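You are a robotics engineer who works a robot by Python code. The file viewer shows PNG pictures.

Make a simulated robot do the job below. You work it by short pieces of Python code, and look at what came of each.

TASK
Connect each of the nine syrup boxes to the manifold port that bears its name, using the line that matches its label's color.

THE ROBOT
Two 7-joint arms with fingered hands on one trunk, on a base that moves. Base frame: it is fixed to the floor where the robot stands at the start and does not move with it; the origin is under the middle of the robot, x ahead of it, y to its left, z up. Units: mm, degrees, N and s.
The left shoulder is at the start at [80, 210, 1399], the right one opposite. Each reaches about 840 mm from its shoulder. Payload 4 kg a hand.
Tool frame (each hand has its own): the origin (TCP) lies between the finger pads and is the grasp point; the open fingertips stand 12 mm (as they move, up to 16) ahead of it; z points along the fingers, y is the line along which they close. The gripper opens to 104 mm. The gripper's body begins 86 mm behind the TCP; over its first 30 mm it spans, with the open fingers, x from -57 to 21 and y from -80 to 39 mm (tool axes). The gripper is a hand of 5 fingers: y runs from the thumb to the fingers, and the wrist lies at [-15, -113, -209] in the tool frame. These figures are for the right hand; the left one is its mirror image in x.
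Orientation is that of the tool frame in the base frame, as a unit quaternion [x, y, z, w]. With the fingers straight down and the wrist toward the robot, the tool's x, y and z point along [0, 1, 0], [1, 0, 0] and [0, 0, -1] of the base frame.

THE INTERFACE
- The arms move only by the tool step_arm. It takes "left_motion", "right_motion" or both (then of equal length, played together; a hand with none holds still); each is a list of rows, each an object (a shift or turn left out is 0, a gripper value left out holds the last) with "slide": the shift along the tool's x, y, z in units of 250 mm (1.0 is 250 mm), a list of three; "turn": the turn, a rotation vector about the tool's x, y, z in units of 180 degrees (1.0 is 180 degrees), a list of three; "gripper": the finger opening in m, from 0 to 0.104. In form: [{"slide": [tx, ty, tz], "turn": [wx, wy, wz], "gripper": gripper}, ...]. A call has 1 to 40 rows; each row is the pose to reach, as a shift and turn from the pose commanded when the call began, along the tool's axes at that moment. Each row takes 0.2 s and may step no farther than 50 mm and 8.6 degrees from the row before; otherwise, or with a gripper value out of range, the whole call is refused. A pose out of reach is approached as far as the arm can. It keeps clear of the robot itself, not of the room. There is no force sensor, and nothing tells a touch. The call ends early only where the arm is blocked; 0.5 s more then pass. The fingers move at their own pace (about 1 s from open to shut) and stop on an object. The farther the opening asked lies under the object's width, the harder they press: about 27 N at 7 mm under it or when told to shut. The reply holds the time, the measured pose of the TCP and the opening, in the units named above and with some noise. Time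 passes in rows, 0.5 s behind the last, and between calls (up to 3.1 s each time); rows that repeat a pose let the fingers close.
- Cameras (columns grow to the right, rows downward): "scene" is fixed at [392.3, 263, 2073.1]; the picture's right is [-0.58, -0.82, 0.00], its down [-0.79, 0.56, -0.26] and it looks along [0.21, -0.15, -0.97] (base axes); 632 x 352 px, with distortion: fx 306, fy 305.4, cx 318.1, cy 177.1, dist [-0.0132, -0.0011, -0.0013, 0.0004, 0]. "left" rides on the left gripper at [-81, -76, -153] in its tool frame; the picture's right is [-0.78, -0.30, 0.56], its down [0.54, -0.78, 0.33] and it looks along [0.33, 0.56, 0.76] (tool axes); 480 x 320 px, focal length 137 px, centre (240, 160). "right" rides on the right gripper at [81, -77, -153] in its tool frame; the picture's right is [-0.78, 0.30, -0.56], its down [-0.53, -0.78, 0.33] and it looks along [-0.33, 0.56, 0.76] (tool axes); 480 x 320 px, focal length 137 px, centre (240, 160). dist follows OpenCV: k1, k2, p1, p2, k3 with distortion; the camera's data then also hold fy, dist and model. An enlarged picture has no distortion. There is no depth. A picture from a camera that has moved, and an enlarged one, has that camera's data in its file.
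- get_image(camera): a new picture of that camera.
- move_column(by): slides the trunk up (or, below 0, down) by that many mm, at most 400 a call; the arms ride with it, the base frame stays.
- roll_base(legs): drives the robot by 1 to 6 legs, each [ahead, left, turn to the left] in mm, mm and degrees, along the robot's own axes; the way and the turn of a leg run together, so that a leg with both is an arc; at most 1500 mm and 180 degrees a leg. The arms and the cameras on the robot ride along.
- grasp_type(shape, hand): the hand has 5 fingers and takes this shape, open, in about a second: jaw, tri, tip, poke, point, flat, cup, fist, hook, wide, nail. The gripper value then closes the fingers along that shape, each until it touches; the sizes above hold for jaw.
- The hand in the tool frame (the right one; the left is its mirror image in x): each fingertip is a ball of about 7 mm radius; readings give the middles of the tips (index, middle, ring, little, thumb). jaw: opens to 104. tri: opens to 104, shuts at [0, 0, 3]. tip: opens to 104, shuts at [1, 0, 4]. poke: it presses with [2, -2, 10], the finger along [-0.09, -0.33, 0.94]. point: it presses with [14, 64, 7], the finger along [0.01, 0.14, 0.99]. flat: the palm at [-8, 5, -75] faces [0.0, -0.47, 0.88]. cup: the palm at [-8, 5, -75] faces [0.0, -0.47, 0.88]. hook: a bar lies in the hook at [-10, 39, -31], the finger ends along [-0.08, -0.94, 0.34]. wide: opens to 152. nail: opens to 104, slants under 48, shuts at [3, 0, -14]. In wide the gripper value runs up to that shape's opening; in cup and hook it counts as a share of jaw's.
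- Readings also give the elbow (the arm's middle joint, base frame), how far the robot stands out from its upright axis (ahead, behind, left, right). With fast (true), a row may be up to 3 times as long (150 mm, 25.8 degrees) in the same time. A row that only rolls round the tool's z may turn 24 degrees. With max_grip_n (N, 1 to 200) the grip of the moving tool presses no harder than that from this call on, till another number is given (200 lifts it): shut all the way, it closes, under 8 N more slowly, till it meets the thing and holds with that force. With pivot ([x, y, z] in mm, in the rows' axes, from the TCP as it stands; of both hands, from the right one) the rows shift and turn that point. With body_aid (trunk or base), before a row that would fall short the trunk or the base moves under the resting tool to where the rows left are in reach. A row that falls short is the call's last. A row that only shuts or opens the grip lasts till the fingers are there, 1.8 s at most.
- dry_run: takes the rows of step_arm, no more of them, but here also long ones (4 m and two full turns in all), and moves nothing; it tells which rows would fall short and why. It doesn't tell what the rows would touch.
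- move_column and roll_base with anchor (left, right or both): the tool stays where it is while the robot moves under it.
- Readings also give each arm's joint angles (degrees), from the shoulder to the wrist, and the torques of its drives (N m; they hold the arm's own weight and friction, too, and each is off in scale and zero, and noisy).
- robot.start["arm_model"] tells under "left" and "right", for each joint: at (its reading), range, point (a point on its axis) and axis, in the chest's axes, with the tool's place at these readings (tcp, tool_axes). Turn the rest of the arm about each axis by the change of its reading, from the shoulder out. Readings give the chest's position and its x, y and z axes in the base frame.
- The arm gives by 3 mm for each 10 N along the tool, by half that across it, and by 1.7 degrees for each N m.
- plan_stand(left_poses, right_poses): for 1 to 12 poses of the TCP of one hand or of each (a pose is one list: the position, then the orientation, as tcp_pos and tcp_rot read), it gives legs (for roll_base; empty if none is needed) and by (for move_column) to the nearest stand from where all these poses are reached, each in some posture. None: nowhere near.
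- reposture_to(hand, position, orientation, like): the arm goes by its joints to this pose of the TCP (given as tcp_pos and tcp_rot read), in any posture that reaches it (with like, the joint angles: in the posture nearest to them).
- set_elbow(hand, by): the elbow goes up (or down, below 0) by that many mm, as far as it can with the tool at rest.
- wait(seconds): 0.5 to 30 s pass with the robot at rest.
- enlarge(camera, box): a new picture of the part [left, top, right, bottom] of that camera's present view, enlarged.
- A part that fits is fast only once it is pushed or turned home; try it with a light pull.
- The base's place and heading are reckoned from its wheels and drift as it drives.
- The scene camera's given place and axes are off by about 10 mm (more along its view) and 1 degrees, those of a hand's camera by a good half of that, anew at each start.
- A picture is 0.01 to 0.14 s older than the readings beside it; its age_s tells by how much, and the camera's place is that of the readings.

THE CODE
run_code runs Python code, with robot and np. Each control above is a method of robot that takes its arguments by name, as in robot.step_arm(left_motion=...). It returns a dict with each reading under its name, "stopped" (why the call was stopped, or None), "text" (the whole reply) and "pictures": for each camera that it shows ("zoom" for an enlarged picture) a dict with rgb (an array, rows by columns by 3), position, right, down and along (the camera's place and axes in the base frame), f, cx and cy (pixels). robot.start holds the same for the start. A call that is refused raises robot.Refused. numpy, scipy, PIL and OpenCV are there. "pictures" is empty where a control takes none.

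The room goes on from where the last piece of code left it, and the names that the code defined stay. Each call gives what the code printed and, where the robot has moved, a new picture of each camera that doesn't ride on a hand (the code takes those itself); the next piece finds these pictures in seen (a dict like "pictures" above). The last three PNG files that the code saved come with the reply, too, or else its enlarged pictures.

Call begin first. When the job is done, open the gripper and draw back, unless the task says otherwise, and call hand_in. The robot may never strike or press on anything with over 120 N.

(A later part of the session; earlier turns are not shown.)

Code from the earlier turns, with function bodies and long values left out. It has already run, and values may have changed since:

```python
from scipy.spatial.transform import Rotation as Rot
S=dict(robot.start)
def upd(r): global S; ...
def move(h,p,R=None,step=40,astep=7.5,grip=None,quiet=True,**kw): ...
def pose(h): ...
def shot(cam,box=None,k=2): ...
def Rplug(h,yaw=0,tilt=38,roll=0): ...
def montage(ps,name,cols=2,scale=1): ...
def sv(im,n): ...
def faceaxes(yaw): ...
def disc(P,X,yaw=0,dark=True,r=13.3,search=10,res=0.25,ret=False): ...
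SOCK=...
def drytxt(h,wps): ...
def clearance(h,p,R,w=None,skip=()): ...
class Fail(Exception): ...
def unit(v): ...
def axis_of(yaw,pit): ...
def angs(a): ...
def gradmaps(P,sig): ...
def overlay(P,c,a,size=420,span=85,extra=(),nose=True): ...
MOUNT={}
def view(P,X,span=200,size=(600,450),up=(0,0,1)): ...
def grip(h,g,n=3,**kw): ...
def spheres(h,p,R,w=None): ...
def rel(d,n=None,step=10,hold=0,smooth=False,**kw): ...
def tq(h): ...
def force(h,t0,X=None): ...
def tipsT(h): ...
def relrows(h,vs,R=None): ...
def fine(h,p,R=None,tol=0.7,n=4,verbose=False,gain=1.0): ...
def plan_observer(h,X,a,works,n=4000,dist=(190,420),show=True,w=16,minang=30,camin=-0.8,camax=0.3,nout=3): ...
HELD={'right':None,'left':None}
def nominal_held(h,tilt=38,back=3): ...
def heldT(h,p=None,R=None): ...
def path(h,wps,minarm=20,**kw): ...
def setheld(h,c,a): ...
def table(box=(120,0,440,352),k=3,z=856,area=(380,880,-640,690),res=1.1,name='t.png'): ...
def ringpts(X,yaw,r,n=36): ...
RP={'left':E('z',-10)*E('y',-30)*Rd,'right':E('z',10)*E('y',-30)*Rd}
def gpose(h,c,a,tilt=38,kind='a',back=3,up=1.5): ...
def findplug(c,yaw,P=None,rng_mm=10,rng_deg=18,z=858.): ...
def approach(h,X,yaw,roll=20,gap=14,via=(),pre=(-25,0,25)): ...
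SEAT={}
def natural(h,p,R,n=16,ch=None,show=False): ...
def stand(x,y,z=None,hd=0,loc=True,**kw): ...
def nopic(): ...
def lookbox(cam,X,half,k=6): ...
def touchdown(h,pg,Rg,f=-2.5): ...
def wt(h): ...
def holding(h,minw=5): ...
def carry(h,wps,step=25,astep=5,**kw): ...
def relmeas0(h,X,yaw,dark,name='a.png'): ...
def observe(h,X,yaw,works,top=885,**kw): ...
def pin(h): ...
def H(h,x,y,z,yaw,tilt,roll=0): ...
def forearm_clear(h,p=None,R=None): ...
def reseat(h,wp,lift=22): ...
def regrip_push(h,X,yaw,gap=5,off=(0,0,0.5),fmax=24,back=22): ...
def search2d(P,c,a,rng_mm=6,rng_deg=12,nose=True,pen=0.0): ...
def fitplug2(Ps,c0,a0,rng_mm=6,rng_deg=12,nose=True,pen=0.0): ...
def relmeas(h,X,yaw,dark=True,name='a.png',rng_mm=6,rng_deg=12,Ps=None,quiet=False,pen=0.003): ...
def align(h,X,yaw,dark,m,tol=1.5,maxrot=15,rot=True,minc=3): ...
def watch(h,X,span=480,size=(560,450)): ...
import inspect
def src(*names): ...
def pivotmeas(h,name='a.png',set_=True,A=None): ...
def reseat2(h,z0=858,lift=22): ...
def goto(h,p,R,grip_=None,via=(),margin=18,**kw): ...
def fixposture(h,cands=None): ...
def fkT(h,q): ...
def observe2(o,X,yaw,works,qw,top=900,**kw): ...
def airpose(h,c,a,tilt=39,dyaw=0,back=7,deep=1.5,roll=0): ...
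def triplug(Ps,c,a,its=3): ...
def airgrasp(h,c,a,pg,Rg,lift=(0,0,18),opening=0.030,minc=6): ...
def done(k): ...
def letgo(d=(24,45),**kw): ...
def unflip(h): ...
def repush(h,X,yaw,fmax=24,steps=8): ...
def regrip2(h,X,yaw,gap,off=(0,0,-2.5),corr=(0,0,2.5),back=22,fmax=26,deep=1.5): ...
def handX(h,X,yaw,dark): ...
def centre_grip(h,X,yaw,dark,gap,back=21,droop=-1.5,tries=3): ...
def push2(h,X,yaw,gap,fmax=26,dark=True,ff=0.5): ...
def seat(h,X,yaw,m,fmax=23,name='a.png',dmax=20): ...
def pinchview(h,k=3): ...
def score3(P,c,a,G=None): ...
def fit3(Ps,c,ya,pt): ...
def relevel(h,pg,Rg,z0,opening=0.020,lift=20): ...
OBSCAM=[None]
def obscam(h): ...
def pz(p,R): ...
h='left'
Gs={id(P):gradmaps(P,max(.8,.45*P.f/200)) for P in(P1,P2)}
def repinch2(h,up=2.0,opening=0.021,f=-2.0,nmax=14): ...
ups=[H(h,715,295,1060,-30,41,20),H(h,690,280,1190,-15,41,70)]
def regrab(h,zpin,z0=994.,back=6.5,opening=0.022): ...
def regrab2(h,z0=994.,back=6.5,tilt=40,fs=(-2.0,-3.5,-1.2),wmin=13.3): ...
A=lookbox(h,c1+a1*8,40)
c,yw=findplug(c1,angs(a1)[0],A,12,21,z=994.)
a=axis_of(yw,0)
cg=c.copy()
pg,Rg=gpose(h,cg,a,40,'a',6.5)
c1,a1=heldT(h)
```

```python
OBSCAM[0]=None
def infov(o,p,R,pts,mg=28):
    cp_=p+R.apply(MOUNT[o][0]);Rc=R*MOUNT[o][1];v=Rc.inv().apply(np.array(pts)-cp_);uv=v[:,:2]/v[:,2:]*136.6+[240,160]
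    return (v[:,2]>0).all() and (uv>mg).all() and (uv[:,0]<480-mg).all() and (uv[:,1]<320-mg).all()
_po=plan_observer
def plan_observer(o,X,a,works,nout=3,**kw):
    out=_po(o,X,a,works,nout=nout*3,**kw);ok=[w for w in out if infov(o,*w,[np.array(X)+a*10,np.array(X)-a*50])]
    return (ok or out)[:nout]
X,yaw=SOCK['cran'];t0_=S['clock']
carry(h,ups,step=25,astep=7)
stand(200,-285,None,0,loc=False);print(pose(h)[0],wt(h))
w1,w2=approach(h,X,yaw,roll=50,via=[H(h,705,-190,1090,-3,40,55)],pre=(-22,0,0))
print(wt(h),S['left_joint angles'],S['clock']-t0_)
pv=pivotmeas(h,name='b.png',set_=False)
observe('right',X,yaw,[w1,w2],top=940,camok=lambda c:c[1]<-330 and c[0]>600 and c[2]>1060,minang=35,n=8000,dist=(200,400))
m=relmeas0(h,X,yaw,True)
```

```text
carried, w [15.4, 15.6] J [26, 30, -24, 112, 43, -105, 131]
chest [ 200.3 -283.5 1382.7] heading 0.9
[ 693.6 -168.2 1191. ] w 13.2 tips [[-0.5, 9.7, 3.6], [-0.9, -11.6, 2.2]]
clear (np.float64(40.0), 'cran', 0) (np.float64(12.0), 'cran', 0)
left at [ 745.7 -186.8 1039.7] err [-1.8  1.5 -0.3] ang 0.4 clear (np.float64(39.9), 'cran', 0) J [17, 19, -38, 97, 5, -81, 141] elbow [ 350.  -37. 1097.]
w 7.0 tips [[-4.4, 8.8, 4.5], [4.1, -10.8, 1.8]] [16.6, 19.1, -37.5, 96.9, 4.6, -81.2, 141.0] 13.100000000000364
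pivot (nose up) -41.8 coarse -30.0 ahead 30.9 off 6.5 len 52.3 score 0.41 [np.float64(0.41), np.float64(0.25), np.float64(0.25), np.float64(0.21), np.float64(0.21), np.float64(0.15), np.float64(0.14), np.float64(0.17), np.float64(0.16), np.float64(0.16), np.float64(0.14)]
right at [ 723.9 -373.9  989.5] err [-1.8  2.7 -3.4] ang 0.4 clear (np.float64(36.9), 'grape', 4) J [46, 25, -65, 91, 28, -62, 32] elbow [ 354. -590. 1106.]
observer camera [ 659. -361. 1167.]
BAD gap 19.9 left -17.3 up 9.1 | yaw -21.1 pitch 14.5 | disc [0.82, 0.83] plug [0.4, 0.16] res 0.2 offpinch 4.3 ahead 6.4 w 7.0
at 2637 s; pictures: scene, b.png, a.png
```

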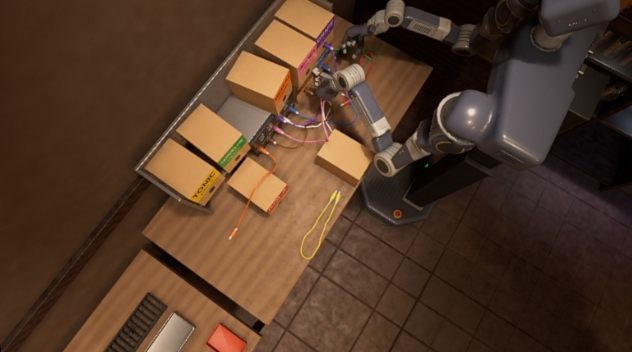

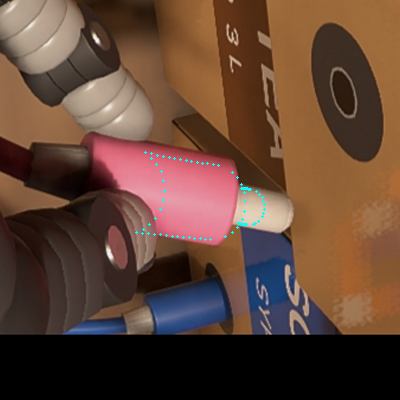

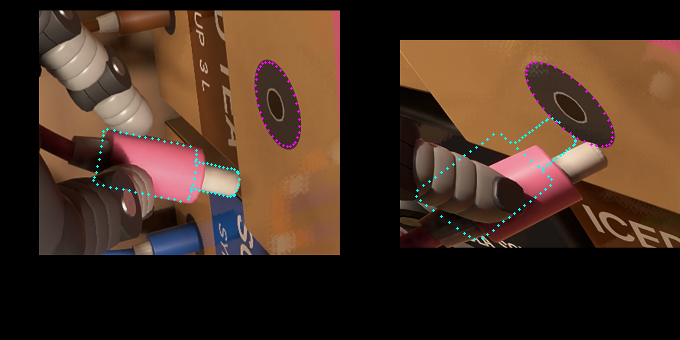

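```python
def relwide(h,X,yaw,dark,starts=None,name='a.png',c0=None):
    global Gs
    n,eu,ev=faceaxes(yaw);pn=pin(h);mid=(pn+X)/2
    Ps=[lookbox(h,mid,40),lookbox(obscam(h),mid,40)];sh=[];ds=[]
    for P in Ps:
        Y,s=disc(P,X,yaw,dark,search=10);d=unit(X-P.pos);dv=X-Y;dv=dv-d*(dv@d);P.pos0=P.pos0+dv;sh.append(dv);ds.append(round(float(s),2))
    Gs={id(P):gradmaps(P,max(.8,.5*P.f/np.linalg.norm(X-P.pos))) for P in Ps};res=[]
    for ya,pt in starts:
        a=axis_of(ya,pt);c=(pn+sh[0]+a*6) if c0 is None else c0
        c,a,s,e=fitplug2(Ps,c,a,6,9,pen=.001);res.append((sum(score3(P,c,a,Gs[id(P)]) for P in Ps),c,a))
    res.sort(key=lambda r:-r[0]);c,ya,pt,s=fit3(Ps,res[0][1],*angs(res[0][2]));a=axis_of(ya,pt)
    tip=c+a*28-X;v=c-sh[0]-pn;offp=np.linalg.norm(v-a*(v@a));ss=[round(score3(P,c,a,Gs[id(P)]),2) for P in Ps]
    ok=min(ds)>.45 and min(ss)>.27 and offp<7
    m=dict(gap=-tip@n,lat=-tip@eu,up=tip[2],dyaw=ya-yaw,pitch=pt,c=c,a=a,tip=tip,sh=sh,Ps=Ps,ok=ok)
    if ok: setheld(h,c-sh[0],a)
    print('%s gap %.1f left %.1f up %.1f | yaw %.1f pitch %.1f |'%('ok ' if ok else 'BAD',m['gap'],m['lat'],m['up'],m['dyaw'],m['pitch']),'disc',ds,'plug',ss,'offpinch %.1f ahead %.1f'%(offp,v@a),wt(h))
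    if name: montage([overlay(P,c,a,size=420,extra=[ringpts(X,yaw,13.3)],span=100) for P in Ps],name,2)
    return m
m=relwide(h,X,yaw,True,[(y_,p_) for y_ in(-15,-28,-40) for p_ in(0,12,25)])
sv(shot('scene',[230,30,420,200],4).rgb,'s.png')
```

```text
BAD gap 16.7 left -22.2 up 1.4 | yaw -22.9 pitch 5.9 | disc [0.81, 0.82] plug [0.55, 0.5] offpinch 7.6 ahead 10.5 w 7.0 tips [[-4.4, 8.8, 4.5], [4.1, -10.8, 1.8]]
at 2637 s; pictures: a.png, s.png
```

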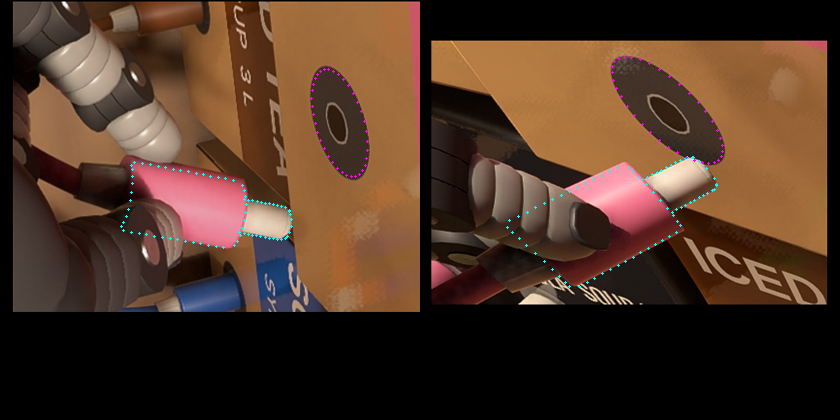

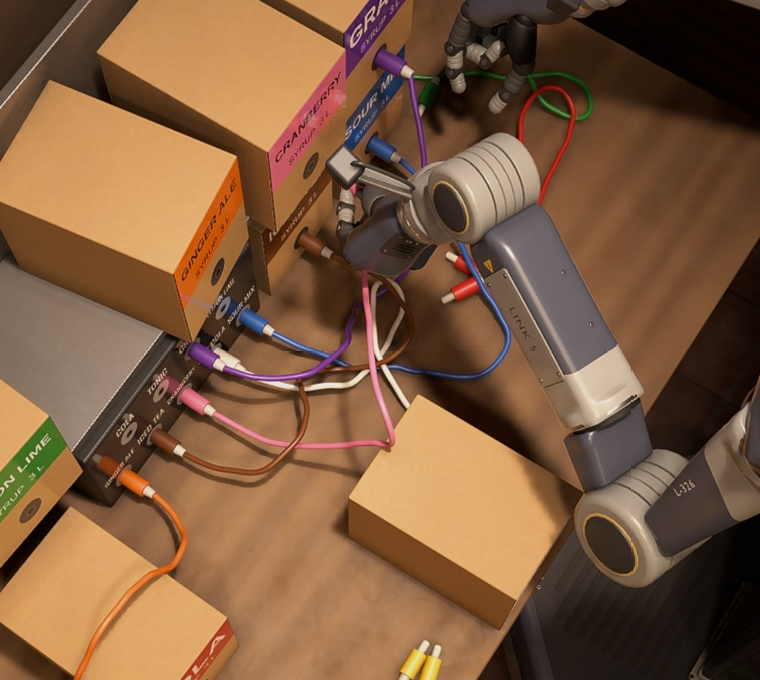

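```python
def retrack(h,X,yaw,dark,m,dv,name=None):
    an=angs(m['a']);return relwide(h,X,yaw,dark,[(an[0],an[1]),(an[0]+6,an[1]),(an[0]-6,an[1])],name=name,c0=m['c']+dv)
def tipto(h,X,yaw,dark,m,g=4.5,tol=1.0,its=4):
    for it in range(its):
        gg=-m['tip']@m['a'];off=m['tip']+m['a']*gg
        if np.linalg.norm(off)<tol+.15*it and 2<gg<g+2.5: return m
        dv=-off*(1 if np.linalg.norm(off)>3 else .8)+m['a']*(gg-g);p0=pose(h)[0]
        if clearance(h,p0+dv,pose(h)[1],14)[0]<4: raise Fail('tight')
        rel({h:dv},step=6,hold=1);holding(h,4);m=retrack(h,X,yaw,dark,m,pose(h)[0]-p0,'a.png')
    return m
m=tipto(h,X,yaw,True,m)
```

```text
BAD gap 2.9 left 1.9 up -0.3 | yaw -23.1 pitch 4.0 | disc [0.7, 0.72] plug [0.55, 0.51] offpinch 7.6 ahead 9.4 w 7.0 tips [[-4.4, 8.8, 4.5], [4.1, -10.8, 1.8]]
at 2638 s; pictures: scene, a.png
```

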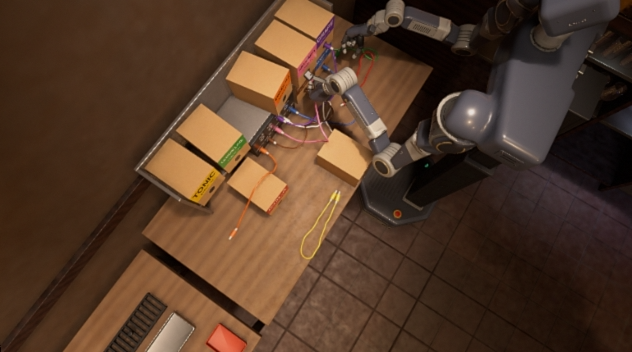

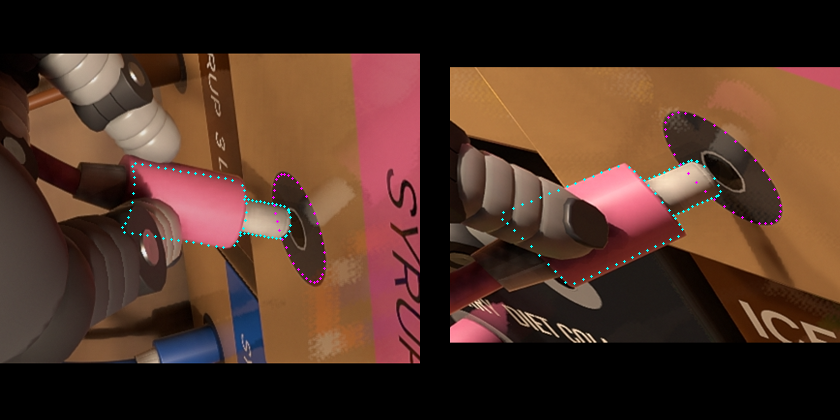

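```python
n=axis_of(yaw,0);t0=tq(h);SEAT.update(h=h,X=X,yaw=yaw,t0=t0);a=m['a'];gg=-m['tip']@a;off=m['tip']+a*gg
rel({h:a*(gg+3.5)-off*.7},step=2.5,hold=1);F=force(h,t0);print('in',F,wt(h))
if F@n<2.5: rel({h:a*2},hold=1);F=force(h,t0);print('in',F,wt(h))
def arc(h,a,n,Lp,frac,adv=1.0):
    a2=unit(a+(n-a)*frac);k=int(np.ceil(np.degrees(np.arccos(min(1,a@a2)))/3))
    vs=[Lp*(a-unit(a+(a2-a)*i/k))+n*adv*i/k for i in range(1,k+1)]
    upd(robot.step_arm(**{h+'_motion':relrows(h,vs+vs[-1:])}));return a2
a2=arc(h,a,n,34,.55);print('arc',force(h,t0),wt(h))
m=relwide(h,X,yaw,True,[(-10,3),(-18,3),(-3,0)],c0=X-a2*25)
```

```text
in [ 4.4 -1.4 -0.7] w 7.0 tips [[-4.4, 8.8, 4.5], [4.1, -10.8, 1.8]]
arc [ 0.3  0.7 -0. ] w 0.1 tips [[-0.3, 5.6, 3.9], [1.6, -7.4, 3.1]]
BAD gap -2.0 left -8.9 up 6.3 | yaw -28.3 pitch 14.1 | disc [0.85, 0.84] plug [0.2, 0.18] offpinch 6.8 ahead 12.0 w 0.1 tips [[-0.3, 5.6, 3.9], [1.6, -7.4, 3.1]]
at 2641 s; pictures: scene, a.png
```

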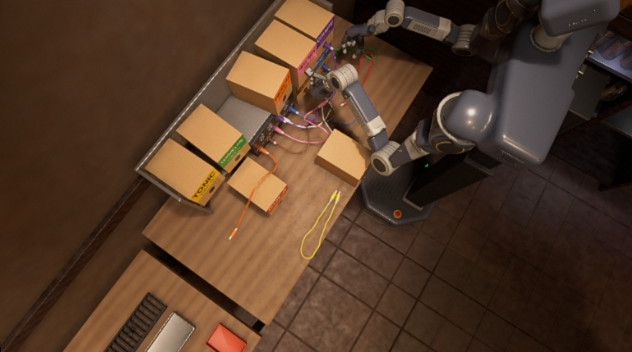

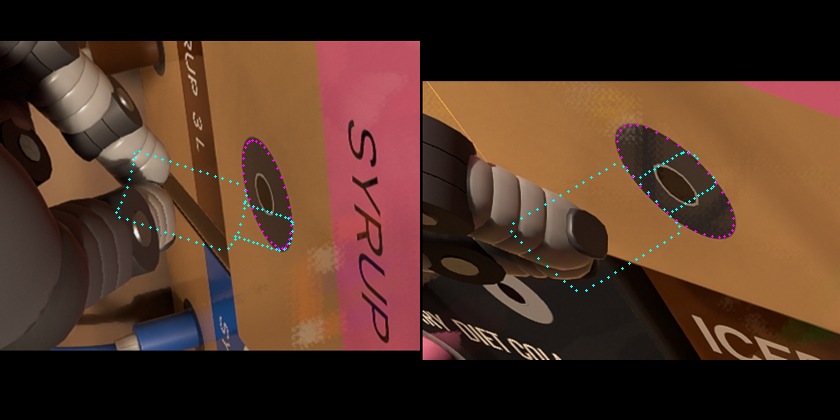

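```python
HELD[h]=None;rel({'left':[-50,20,60]},step=20);goto('left',np.array([600,130,1290.]),RP['left'])
rel({'right':[-60,-60,130]},step=25);goto('right',np.array([580,-660,1250.]),RP['right'])
P=table((160,20,480,300),3);sv(shot('scene',[230,30,420,200],4).rgb,'s.png')
```

```text
at 2661 s; pictures: scene, t.png, s.png
```

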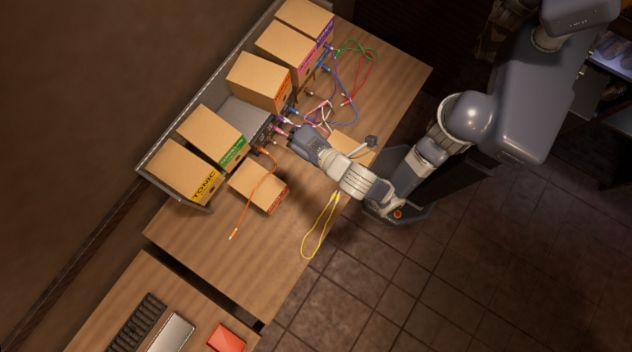

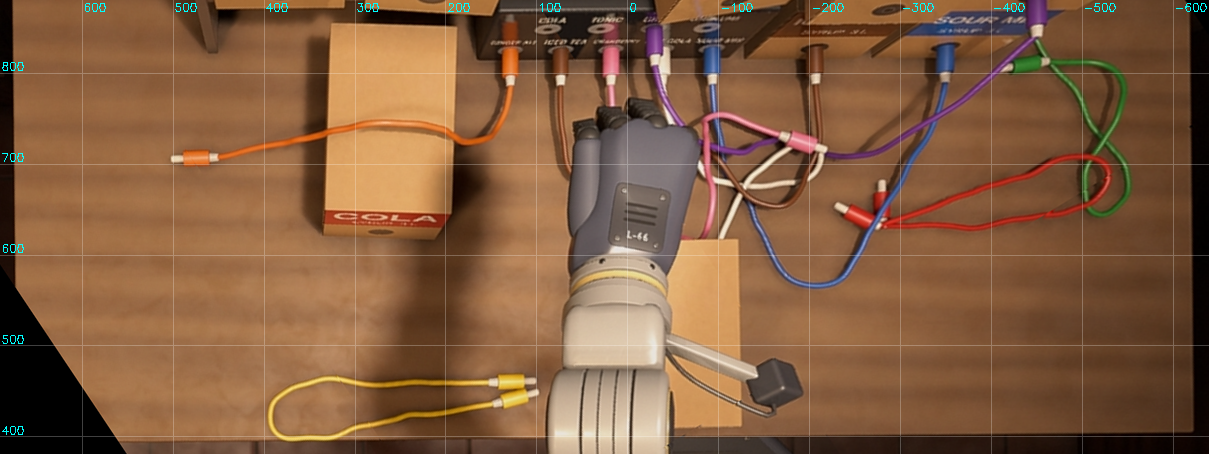

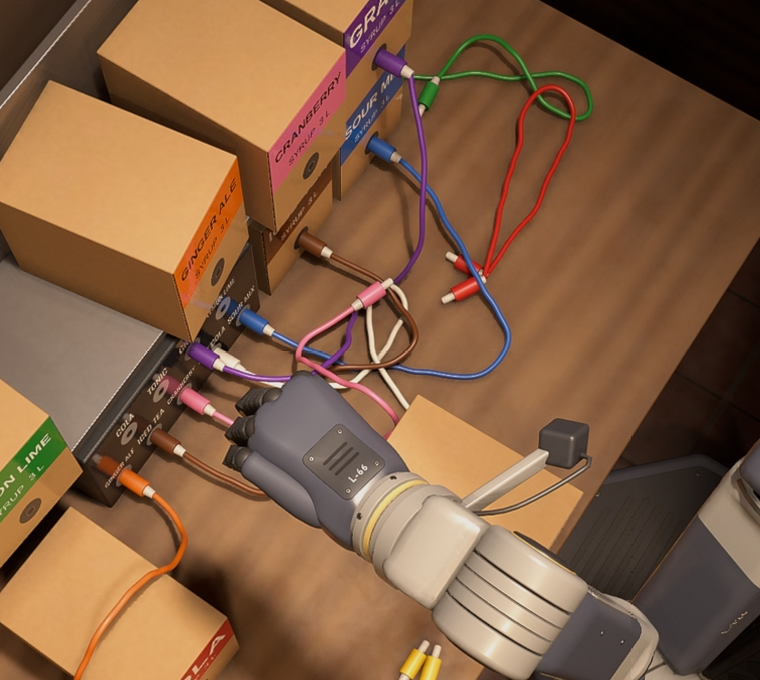

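```python
h='left';upd(robot.grasp_type(shape='tri',hand=h))
ims=[]
for g in(0.034,0.022,0.016,0.0):
    grip(h,g,5);print(g,S[h+'_gripper_width'],np.array(S[h+'_fingertips']).round(1).tolist())
    if g in(0.034,0.016): ims.append(pinchview(h))
grip(h,0.034,4);montage(ims,'a.png',2)
```

```text
0.034 34.4 [[-8.6, 23.8, 4.6], [8.8, 24.3, 3.7], [25.6, -7.6, -54.4], [36.6, -7.5, -61.4], [-0.3, -25.0, 3.6]]
0.022 20.9 [[-9.1, 18.2, 3.7], [8.9, 18.0, 3.5], [25.6, -7.6, -54.4], [36.6, -7.5, -61.4], [0.0, -18.8, 3.7]]
0.016 14.0 [[-7.8, 14.8, 4.8], [8.8, 15.5, 4.0], [25.6, -7.6, -54.4], [37.0, -7.6, -62.0], [1.0, -15.9, 2.9]]
0.0 0.2 [[-9.1, 2.3, 3.6], [9.0, 0.9, 3.5], [24.6, -6.8, -63.1], [35.9, -6.6, -69.6], [-0.3, 1.1, 0.1]]
at 2674 s; pictures: scene, a.png
```

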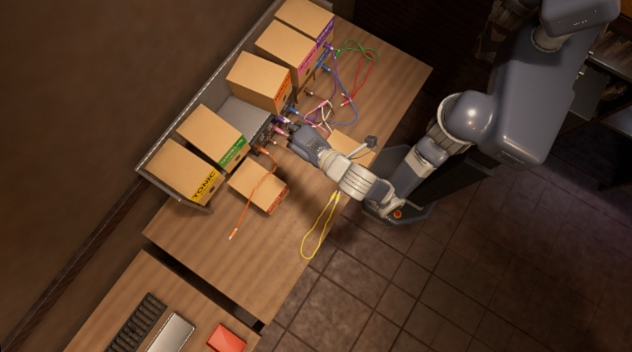

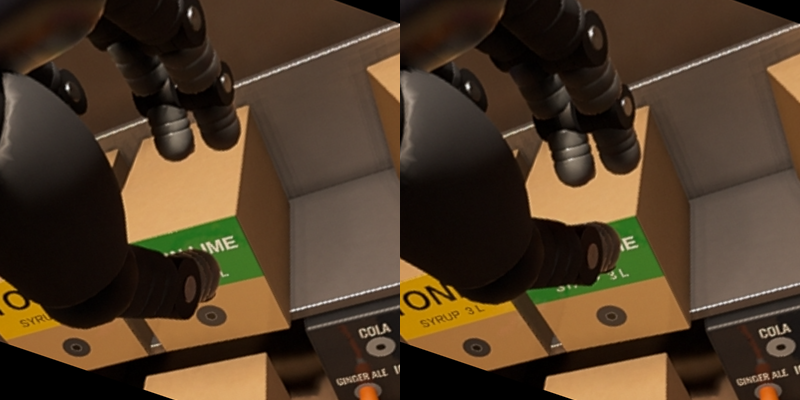

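```python
c=np.array([708,-168,905.]);a=axis_of(-112,0)
pg,Rg=airpose(h,c,a,10,0,3.5,0);natural(h,pg,Rg,show=2);print(clearance(h,pg,Rg,30))
nopic()
```

```text
    35 60 [ 47.  25. -69.  77.  36. -51.  -6.] [ 340.   26. 1110.]
    35 59 [ 34.  17. -46.  77.  31. -56. -15.] [ 328.  -19. 1095.]
(np.float64(39.1), 'cran', 15)
at 2674 s; pictures: n.png
```

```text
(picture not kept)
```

```python
_sph2=spheres
def spheres(h,p,R,w=None):
    if S[h+'_shape']!='tri': return _sph2(h,p,R,w)
    if w is None: w=S[h+'_gripper_width']
    t=w/2+7
    L=[(9,t,4,7.5),(0,-t,3,7.5),(10,t+8,-20,9),(11,max(t+8,33),-42,10),(10,30,-68,14),(0,-t-6,-22,9),(3,-max(t+6,28),-50,12),(5,-30,-85,19),
       (-9,t,4,7.5),(-28,25,-27,10),(-44,22,-37,10),(-9,t+8,-20,9),(-26,-4,-48,9),(-38,-6,-58,9),(-44,20,-68,14),(-15,8,-80,33),(-15,-18,-103,38),(-15,-50,-126,40),(-15,-75,-160,45),(-15,-113,-209,58),(81,-77,-153,27),(40,-72,-160,12),(-9,33,-42,10)]
    L=np.array(L,float)
    if h=='left': L[:,0]*=-1
    return np.array(p)+R.apply(L[:,:3]),L[:,3]
def twoviews(h,c,a,pg,Rg,d1,hover=45,starts=((0,0),(0,15),(0,-15))):
    global Gs
    cv=Rg.apply(MOUNT[h][0]);hv=cv/cv[2]
    path(h,[(pg+hv*hover+d1,Rg)],quiet=True,step=25);P1=lookbox(h,c,40)
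    path(h,[(pg+hv*hover,Rg)],quiet=True,step=20,minclear=6);P2=lookbox(h,c,40)
    Gs={id(P):gradmaps(P,max(.8,.45*P.f/200)) for P in(P1,P2)};res=[];an=angs(a)
    for dy,dp in starts:
        c2,a2,s,e=fitplug2([P2,P1],c,axis_of(an[0]+dy,an[1]+dp),12,12);c2,a2,s,e=fitplug2([P2,P1],c2,a2,3,6);c2,e,s=triplug([P2,P1],c2,a2);res.append((sum(s),c2,a2))
    s,c2,a2=max(res,key=lambda r:r[0]);c5,ya,pt,s=fit3([P2,P1],c2,*angs(a2));a5=axis_of(ya,pt);print('tri',c2,angs(a2),'fit',c5,'%.1f %.1f score %.2f'%(ya,pt,s))
    montage([overlay(P,c5,a5,size=450,span=110) for P in(P2,P1)],'a.png',2)
    return c5,a5,[P2,P1]
goto(h,pg+[-50,20,200],Rg,grip_=0.034,via=[H(h,640,-40,1200,-70,35)]);print(S['left_joint angles'])
c5,a5,PP=twoviews(h,c,a,pg,Rg,[25,110,15])
```

```text
[45.0, 31.0, -52.3, 111.0, 39.0, -89.6, 5.5]
tri [ 713.2 -170.1  889.8] [-105.4   -5.1] fit [ 713.9 -170.7  888.2] -107.6 -0.8 score 1.30
at 2681 s; pictures: scene, a.png
```

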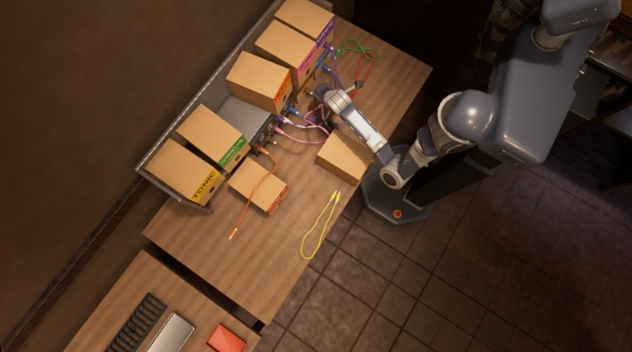

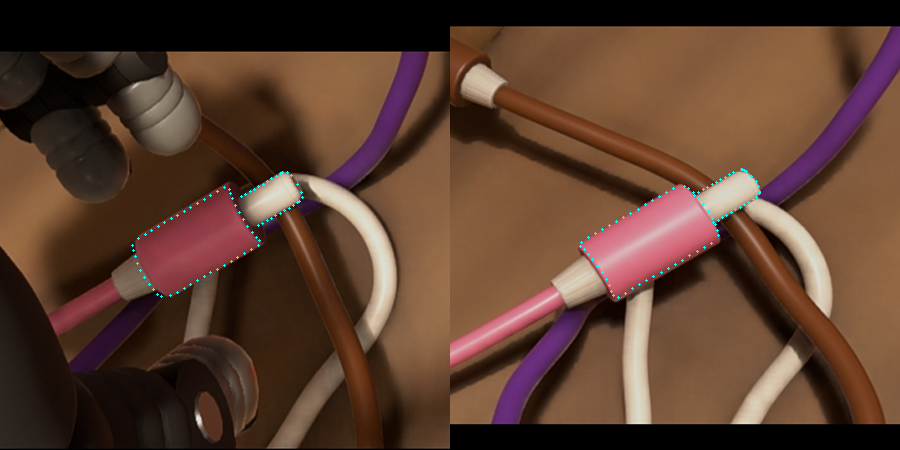

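```python
cc=(c5+np.array([713.2,-170.1,889.8]))/2;a5=axis_of(-106.8,-2)
pg,Rg=airpose(h,cc,a5,7.5,0,3.0,0.6)
airgrasp(h,cc,a5,pg,Rg,lift=(0,0,25),opening=0.030)
print(np.array(S[h+'_fingertips']).round(1).tolist())
```

```text
err [ 0.8  0.1 -0.1] w 4.7 w 0.0 tips [[-10.8, 1.1, 2.3], [-1.4, -0.5, 0.9]]
[[-10.8, 1.1, 2.3], [9.1, 0.2, 2.8], [24.3, -6.5, -61.3], [35.0, -8.0, -67.2], [-1.4, -0.5, 0.9]]
at 2691 s; pictures: scene, a.png
```

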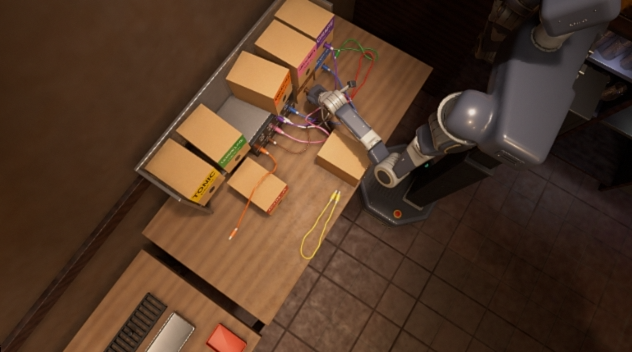

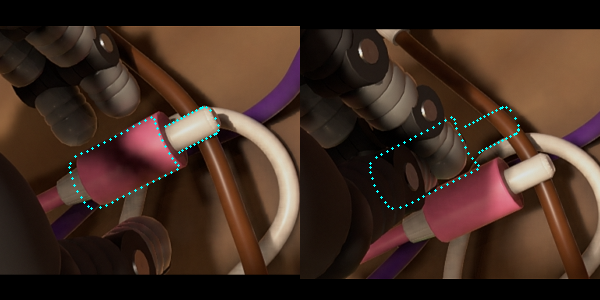

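```python
HELD[h]=None;rel({h:[0,0,15]},hold=1);grip(h,0.030,4)
c5,a5,PP=twoviews(h,cc,a5,pg,Rg,[25,110,15],starts=((0,0),))
pg,Rg=airpose(h,c5,a5,8+angs(a5)[1],0,3.0,1.0);zt=Rg.apply([0,0,1])
move(h,pg-zt*20,Rg,step=12);A0=lookbox(h,c5,40);move(h,pg,Rg,step=5);fine(h,pg,Rg,tol=.8,n=3,gain=.8);A=lookbox(h,c5,40)
def sink(A,c,a):
    u,s=search2d(A,c,a,6,6);r=A.ray(*u[1]);X0=c+a*14
    # nearest point of the ray to the vertical through the expected place
    d=r[1];t=((X0-r[0])[:2]@d[:2])/(d[:2]@d[:2]);Y=r[0]+d*t;return Y-X0,s
print(sink(A0,c5,a5),sink(A,c5,a5),tipsT(h)[[0,1,4]])
montage([overlay(P,c5,a5,size=400,span=100) for P in(PP[0],A0,A)],'b.png',3)
```

```text
tri [ 708.3 -168.4  888.2] [-107.2   -1.7] fit [ 708.5 -168.5  886.8] -105.5 -1.4 score 1.04
left at [ 708.7 -164.   905.4] err [-1.3 -0.9 -4.1] ang 0.3 J [40.4, 17.0, -57.8, 80.8, 21.6, -52.9, -0.6]
(array([ 0.2, -1. , -0. ]), np.float64(0.5484716526651482)) (array([ 0.1, -0.2, -0.7]), np.float64(0.5597739251977706)) [[ 727.6 -180.3  886.2]
 [ 732.1 -163.   883.8]
 [ 686.1 -159.8  886. ]]
at 2702 s; pictures: scene, a.png, b.png
```

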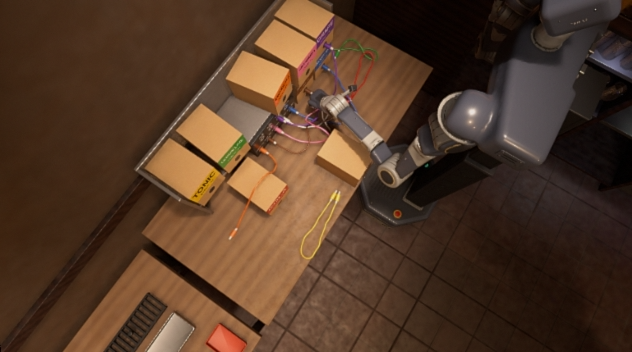

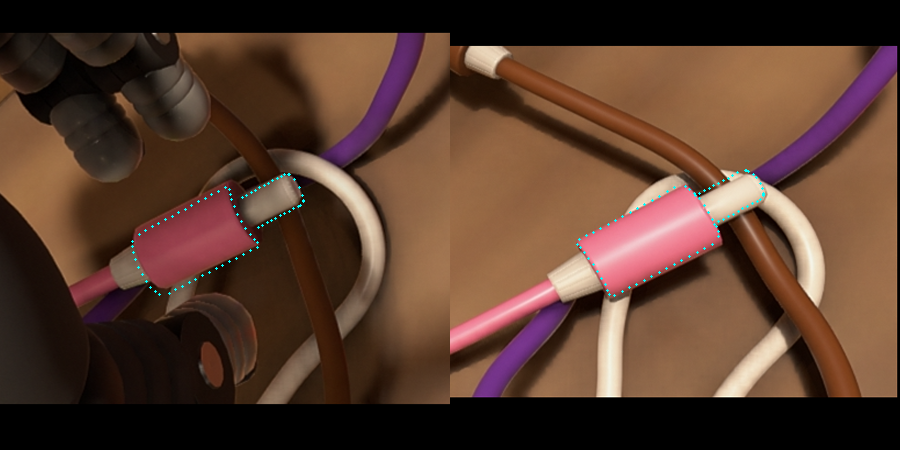

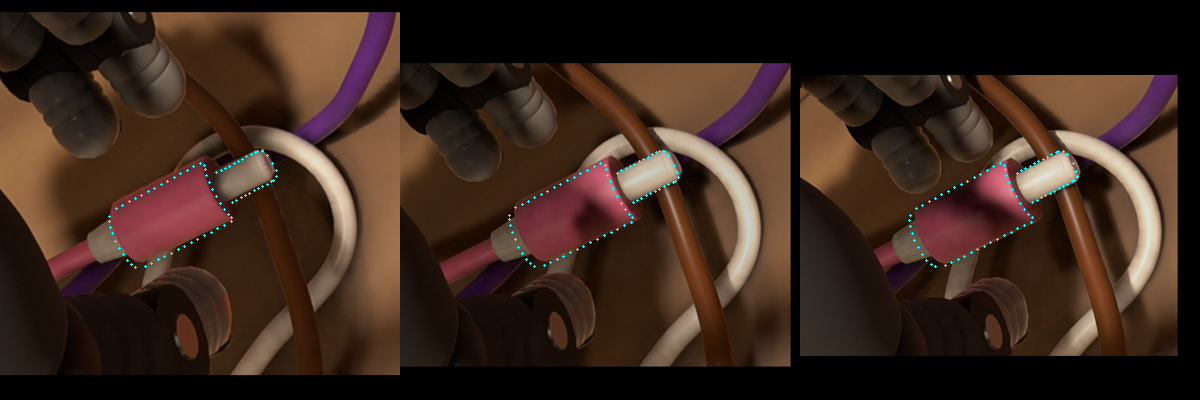

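```python
grip(h,0.022,1);grip(h,0.0,4,max_grip_n=12);print(S[h+'_gripper_width'],np.array(S[h+'_fingertips'])[[0,1,4]].round(1).tolist())
ims=[overlay(lookbox(h,c5,40),c5,a5,size=400,span=100)]
grip(h,0.0,3,max_grip_n=200);print(S[h+'_gripper_width'],np.array(S[h+'_fingertips'])[[0,1,4]].round(1).tolist())
p,R=pose(h);HELD[h]=(R.inv().apply(c5-p),R.inv().apply(a5));rel({h:[0,0,25]},step=8,hold=1)
c1,a1=heldT(h);montage(ims+[overlay(lookbox(h,c1,40),c1,a1,size=400,span=100)],'a.png',2);print(S[h+'_gripper_width'],np.array(S[h+'_fingertips'])[[0,1,4]].round(1).tolist())
```

```text
10.1 [[-9.1, 11.8, 3.9], [8.3, 12.1, 4.2], [0.0, -13.0, 2.4]]
8.6 [[-8.2, 11.5, 3.7], [14.6, 8.9, 2.9], [-0.2, -12.6, 1.6]]
7.7 [[-8.2, 12.6, 4.1], [14.7, 8.6, 3.2], [-0.2, -12.6, 1.6]]
at 2708 s; pictures: scene, a.png
```

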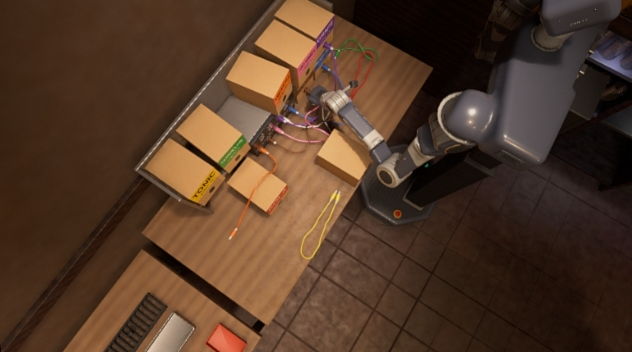

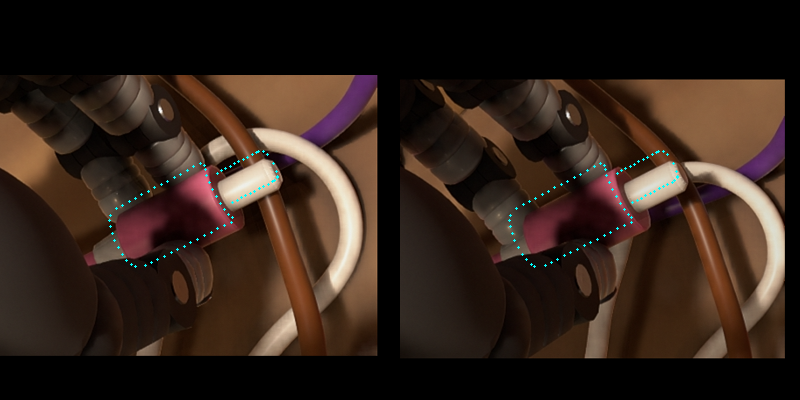

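```python
def tw(h): return 'w %.1f %s'%(S[h+'_gripper_width'],np.array(S[h+'_fingertips'])[[0,1,4]].round(1).tolist())
X,yaw=SOCK['cran'];n=axis_of(yaw,0)
def ins_pose3(h,X,yaw,gap,roll=0):
    n=axis_of(yaw,0);s=1 if h=='right' else -1
    R0=Rplug(h,yaw,8,s*roll);a=R0.apply(HELD[h][1]);ax=np.cross(a,n)
    R=Rot.from_rotvec(unit(ax)*np.arcsin(np.linalg.norm(ax)))*R0 if np.linalg.norm(ax)>1e-6 else R0
    return np.array(X)-n*(gap+28)-R.apply(HELD[h][0]),R
c1,a1=heldT(h);HELD[h]=(HELD[h][0]+HELD[h][1]*4,HELD[h][1])
for r in(0,20,40):
    w=ins_pose3(h,X,yaw,-14,r);print(r,clearance(h,*w,10),end=' ');natural(h,*w,show=1,n=8)
w0=ins_pose3(h,X,yaw,75,20);w2=ins_pose3(h,X,yaw,-14,20)
via=[H(h,700,-175,960,-90,10),H(h,690,-185,1020,-45,10,10)]
print(drytxt(h,via+[w0,(w2[0]-n*14,w2[1])])[:250]);nopic()
```

```text
0 (np.float64(2.7), 'cran', 0)     9 9 [ -28.   51.    2.   47.  -39. -106.  111.] [ 469. -177. 1181.]
20 (np.float64(2.7), 'cran', 0)     11 11 [ -25.   47.   10.   61.  -27. -104.  104.] [ 460. -160. 1165.]
40 (np.float64(2.6), 'cran', 0)     31 33 [ 24.  68. -81.  67.  64. -82. 136.] [ 513.   62. 1267.]
every row is in reach
at 2708 s; pictures: scene, n.png
```

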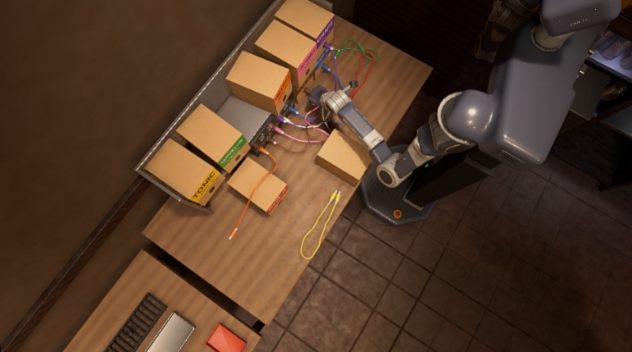

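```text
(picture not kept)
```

```python
for z in(1385,1440,1480):
    print(z,end=' ');natural(h,*ins_pose3(h,X,yaw,-14,25),ch=(200,-283,z,0),show=1,n=8)
upd(robot.move_column(by=60.,anchor='left'))
w0=ins_pose3(h,X,yaw,70,25);w2=ins_pose3(h,X,yaw,-14,25)
print(drytxt(h,via+[w0,(w2[0]-n*14,w2[1])])[:250])
for wp in via+[w0]: path(h,[wp],step=20,astep=6,quiet=True);print(tw(h))
print(S['left_joint angles'])
c1,a1=heldT(h);montage([overlay(lookbox(h,c1,40),c1,a1,size=400,span=100)],'a.png',2)
sv(shot('scene',[230,30,420,200],4).rgb,'s.png')
```

```text
1385     17 18 [ 15.  63. -72.  64.  45. -97. 138.] [ 529.   13. 1246.]
1440     20 20 [  9.  50. -53.  59.  24. -95. 129.] [ 495.  -25. 1239.]
1480     26 26 [  7.  47. -51.  54.  21. -89. 128.] [ 485.  -35. 1267.]
every row is in reach
w 7.7 [[-8.2, 12.6, 4.1], [14.7, 8.6, 3.2], [-0.2, -12.6, 1.6]]
w 7.6 [[-8.2, 12.6, 4.1], [14.7, 8.6, 3.2], [-0.2, -12.6, 1.6]]
w 7.6 [[-8.2, 12.6, 4.1], [14.7, 8.6, 3.2], [-0.2, -12.6, 1.6]]
[1.4, 29.5, -32.3, 80.7, 1.2, -105.8, 121.8]
at 2714 s; pictures: scene, a.png, s.png
```

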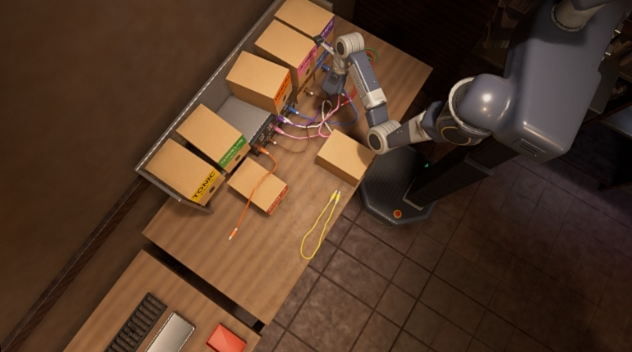

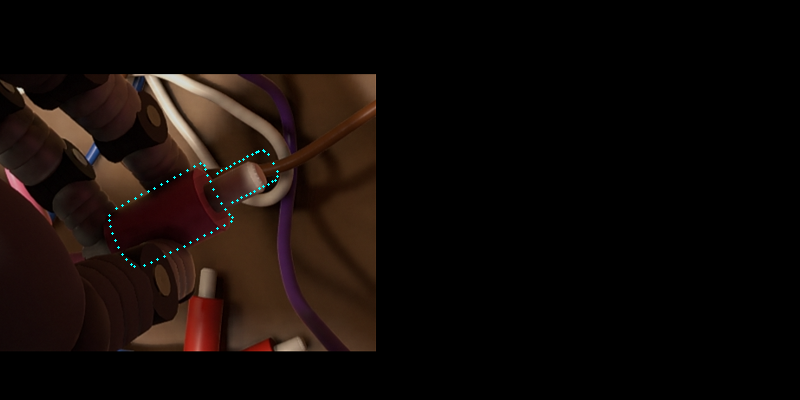

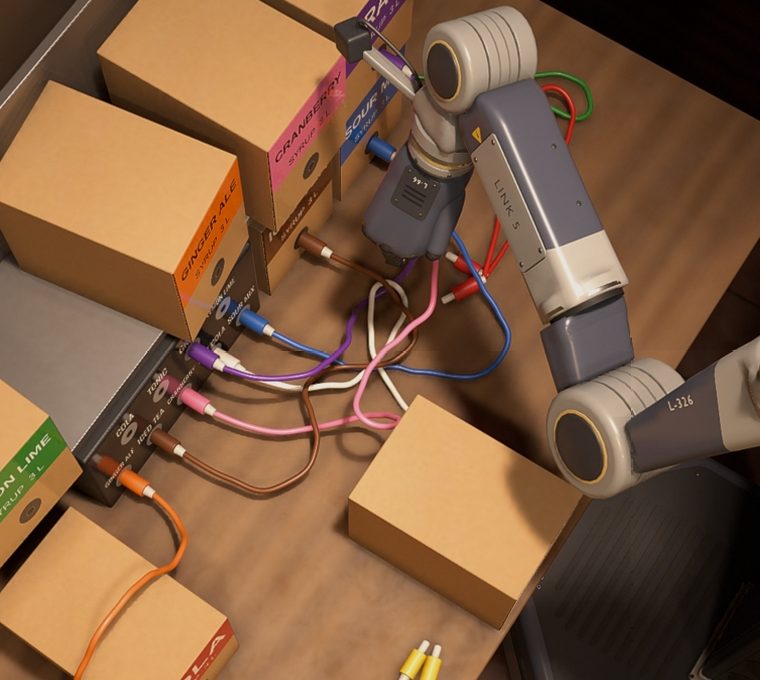

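```python
grip('right',0.0,4)
w1=ins_pose3(h,X,yaw,10,25)
observe('right',X-n*25,yaw,[w0,w1,w2],top=920,camok=lambda c:c[1]<-340 and 640<c[0] and 990<c[2]<1110,minang=35,n=12000,dist=(200,380))
s_=inspect.getsource(relwide).replace("name='a.png',c0=None):","name='a.png',c0=None,half=40,back=6,gam=.6):").replace("Ps=[lookbox(h,mid,40),lookbox(obscam(h),mid,40)];sh=[];ds=[]","Ps=[lookbox(h,mid,half),lookbox(obscam(h),mid,half)];sh=[];ds=[]\n    for P in Ps: P.rgb=(255*(P.rgb/255.)**gam).astype(np.uint8)").replace("a*6) if c0","a*back) if c0").replace("span=100)","span=100+2.5*(half-40))").replace("wt(h))","tw(h))")
SRC_relwide=s_;exec(s_,globals())
m=relwide(h,X,yaw,True,[(y_,p_) for y_ in(-5,5) for p_ in(0,12)],half=70,back=7)
```

```text
right at [ 799.7 -460.9 1013.8] err [-0.5  1.4  0.1] ang 0.2 clear (np.float64(38.0), 'sideR', 0) J [44, 25, -40, 50, 109, -50, -86] elbow [ 356. -578. 1162.]
observer camera [ 639. -512. 1101.]
ok  gap 70.5 left -5.0 up -1.8 | yaw -0.3 pitch 5.8 | disc [0.52, 0.52] plug [0.47, 0.28] offpinch 4.0 ahead 1.7 w 7.6 [[-8.2, 12.6, 4.1], [14.7, 8.6, 3.2], [-0.2, -12.6, 1.6]]
at 2720 s; pictures: scene, a.png
```

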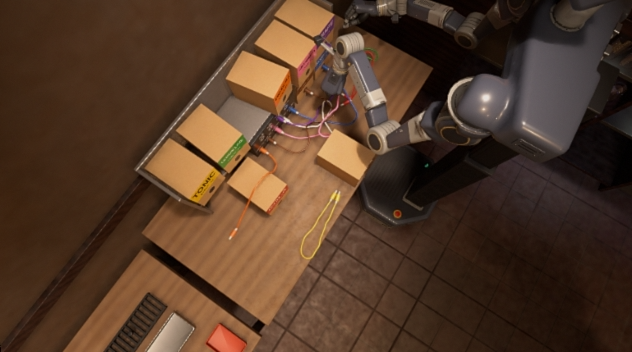

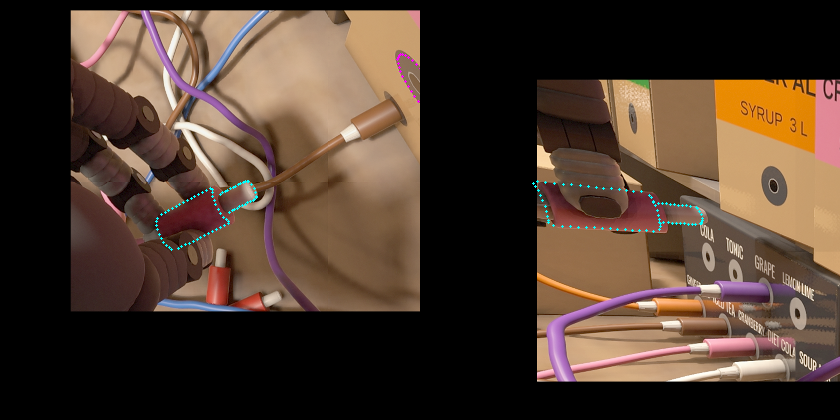

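```python
print(m['sh'])
ims=[]
for P in m['Ps']:
    ims.append(overlay(P,m['c'],m['a'],size=330,span=70));ims.append(overlay(P,X-n*40,n,size=330,span=130,extra=[ringpts(X,yaw,13.3)]))
montage(ims,'a.png',4)
```

```text
[array([ 2.2, -4.7,  0.6]), array([ 4.4, -2.6, -2.4])]
at 2720 s; pictures: a.png
```

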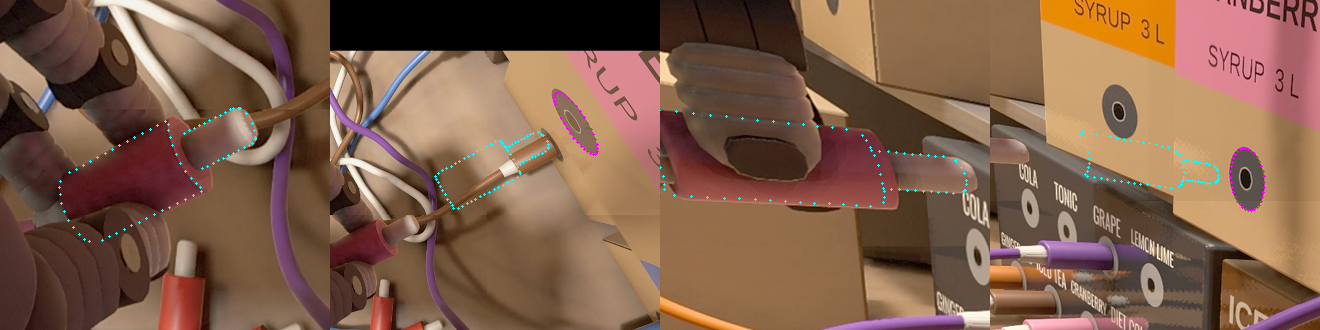

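```python
def prep(P,X,yaw,dark,gam=.7):
    Y,s=disc(P,X,yaw,dark,search=10);d=unit(X-P.pos);dv=X-Y;dv=dv-d*(dv@d);P.pos0=P.pos0+dv;P.rgb=(255*(P.rgb/255.)**gam).astype(np.uint8);P.ds=round(float(s),2);P.dv=dv;return P
def relpair(X,yaw,Ps,c0,a0,name='a.png',fixa=False,prior=None):
    global Gs
    n,eu,ev=faceaxes(yaw);Gs={id(P):gradmaps(P,max(.8,.45*P.f/np.linalg.norm(X-P.pos))) for P in Ps}
    us=[search2d(P,c0,a0,4.5,3 if fixa else 6,pen=.002) for P in Ps];tip0=c0+a0*14
    A_=np.eye(3)*(0.02 if len(Ps)>1 else 0.05);b_=A_@tip0
    for P,u in zip(Ps,us):
        o,d=P.ray(*u[0][1]);M=np.eye(3)-np.outer(d,d);A_+=M;b_+=M@o
    c=np.linalg.solve(A_,b_)-a0*14;a=a0
    if len(Ps)>1 and not fixa: c,ya,pt,s=fit3(Ps,c,*angs(a0));a=axis_of(ya,pt)
    tip=c+a*28-X;an=angs(a);ss=[round(score3(P,c,a,Gs[id(P)]),2) for P in Ps]
    m=dict(gap=-tip@n,lat=-tip@eu,up=tip[2],dyaw=an[0]-yaw,pitch=an[1],c=c,a=a,tip=tip,Ps=Ps,ok=min(ss)>.25)
    print('gap %.1f left %.1f up %.1f | yaw %.1f pitch %.1f |'%(m['gap'],m['lat'],m['up'],m['dyaw'],m['pitch']),'disc',[P.ds for P in Ps],'plug',ss,'moved from prior',c-c0)
    if name: montage([overlay(P,c,a,size=420,extra=[ringpts(X,yaw,13.3)],span=90) for P in Ps],name,2)
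    return m
dv=-m['tip']-n*9;p0=pose(h)[0];print(dv,clearance(h,p0+dv,pose(h)[1],10))
move(h,p0+dv,step=10);fine(h,p0+dv,tol=.8,n=2,gain=.7);cpr=m['c']+pose(h)[0]-p0;apr=m['a']
PA=prep(lookbox('right',X-n*18,40),X,yaw,True);dA=unit(PA.pos-X)
observe('right',X,yaw,[pose(h),w2],top=930,camok=lambda c:c[1]<-250 and np.degrees(np.arccos(unit(c-X)@dA))>36,minang=0,n=14000,dist=(200,400),camin=-.88)
PB=prep(lookbox('right',X-n*18,40),X,yaw,True)
m=relpair(X,yaw,[PA,PB],cpr,apr);print(tw(h))
```

```text
[61.5  5.7  1.8] (np.float64(23.2), 'cran', 0)
right at [ 742.5 -367.6 1002.3] err [-1.2  1.4 -0.5] ang 0.7 clear (np.float64(23.1), 'grape', 3) J [20, 11, -48, 85, -24, -50, 39] elbow [ 320. -519. 1144.]
observer camera [ 631. -282. 1129.]
gap 7.7 left 0.2 up 0.5 | yaw 2.3 pitch 2.7 | disc [0.56, 0.36] plug [0.35, 0.23] moved from prior [ 0.8 -1.5  2. ]
w 7.6 [[-8.2, 12.6, 4.1], [14.7, 8.6, 3.2], [-0.2, -12.6, 1.6]]
at 2725 s; pictures: scene, a.png
```

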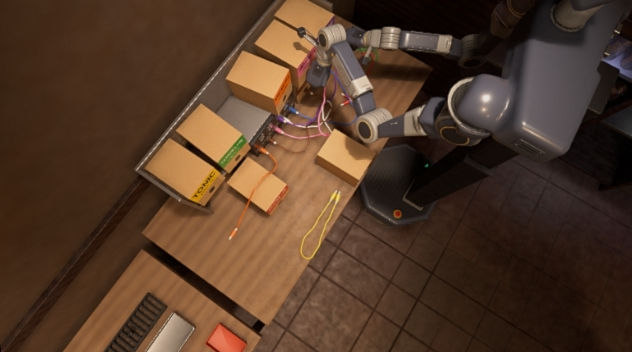

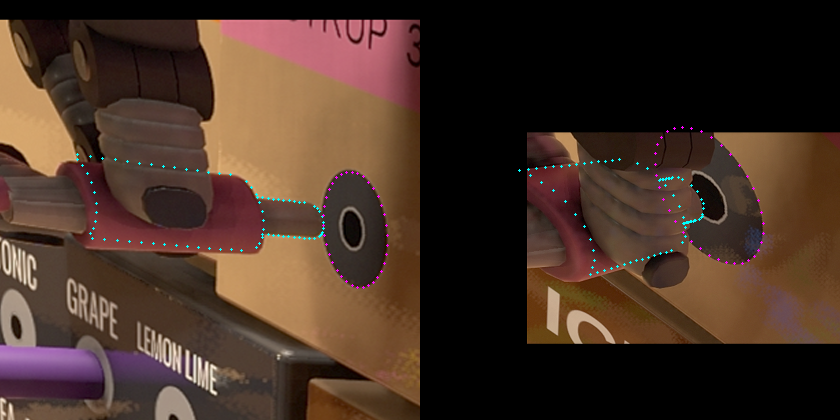

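```python
def seat3(h,X,yaw,m,fmax=24,dmax=21):
    n=axis_of(yaw,0);t0=tq(h);SEAT.update(h=h,X=X,yaw=yaw,t0=t0);p=pose(h)[0];g=m['gap'];off=m['tip']+n*g;log=[]
    def st():
        F=force(h,t0,heldT(h)[0]);d=(pose(h)[0]-p)@n-g;log.append((int(round(F@n)),round(float(d),1),int(round(F[1])),int(round(F[2]))));return F@n,d,F
    rel({h:n*(g+3.5)-off*.8},step=2.5,hold=1);f,d,F=st()
    if f<5 or d>2.5:
        for i in range(10):
            Fl=F-n*(F@n);rel({h:n*2.7-Fl*.3*(np.linalg.norm(Fl)>2)*(d>4)},hold=1);f,d,F=st()
            if f>fmax or (f>15 and d>13.8) or d>dmax or (f>8.5 and d<5) or S[h+'_gripper_width']<3: break
    print('push (N, depth, Fy, Fz)',log,tw(h))
    montage([view(lookbox(obscam(h),X-n*14,40),X-n*14,80,(400,400))],'a.png',1)
seat3(h,X,yaw,m)
```

```text
push (N, depth, Fy, Fz) [(2, 3.7, -1, 0), (5, 5.6, -2, -1), (7, 6.5, -1, -1), (11, 8.0, -3, -2), (12, 10.0, -2, -2), (16, 9.3, -1, -3), (21, 9.8, 0, -3), (26, 11.5, -2, -3)] w 7.2 [[-9.6, 11.6, 4.4], [14.5, 10.3, 3.7], [3.3, -10.2, 2.3]]
at 2731 s; pictures: scene, a.png
```

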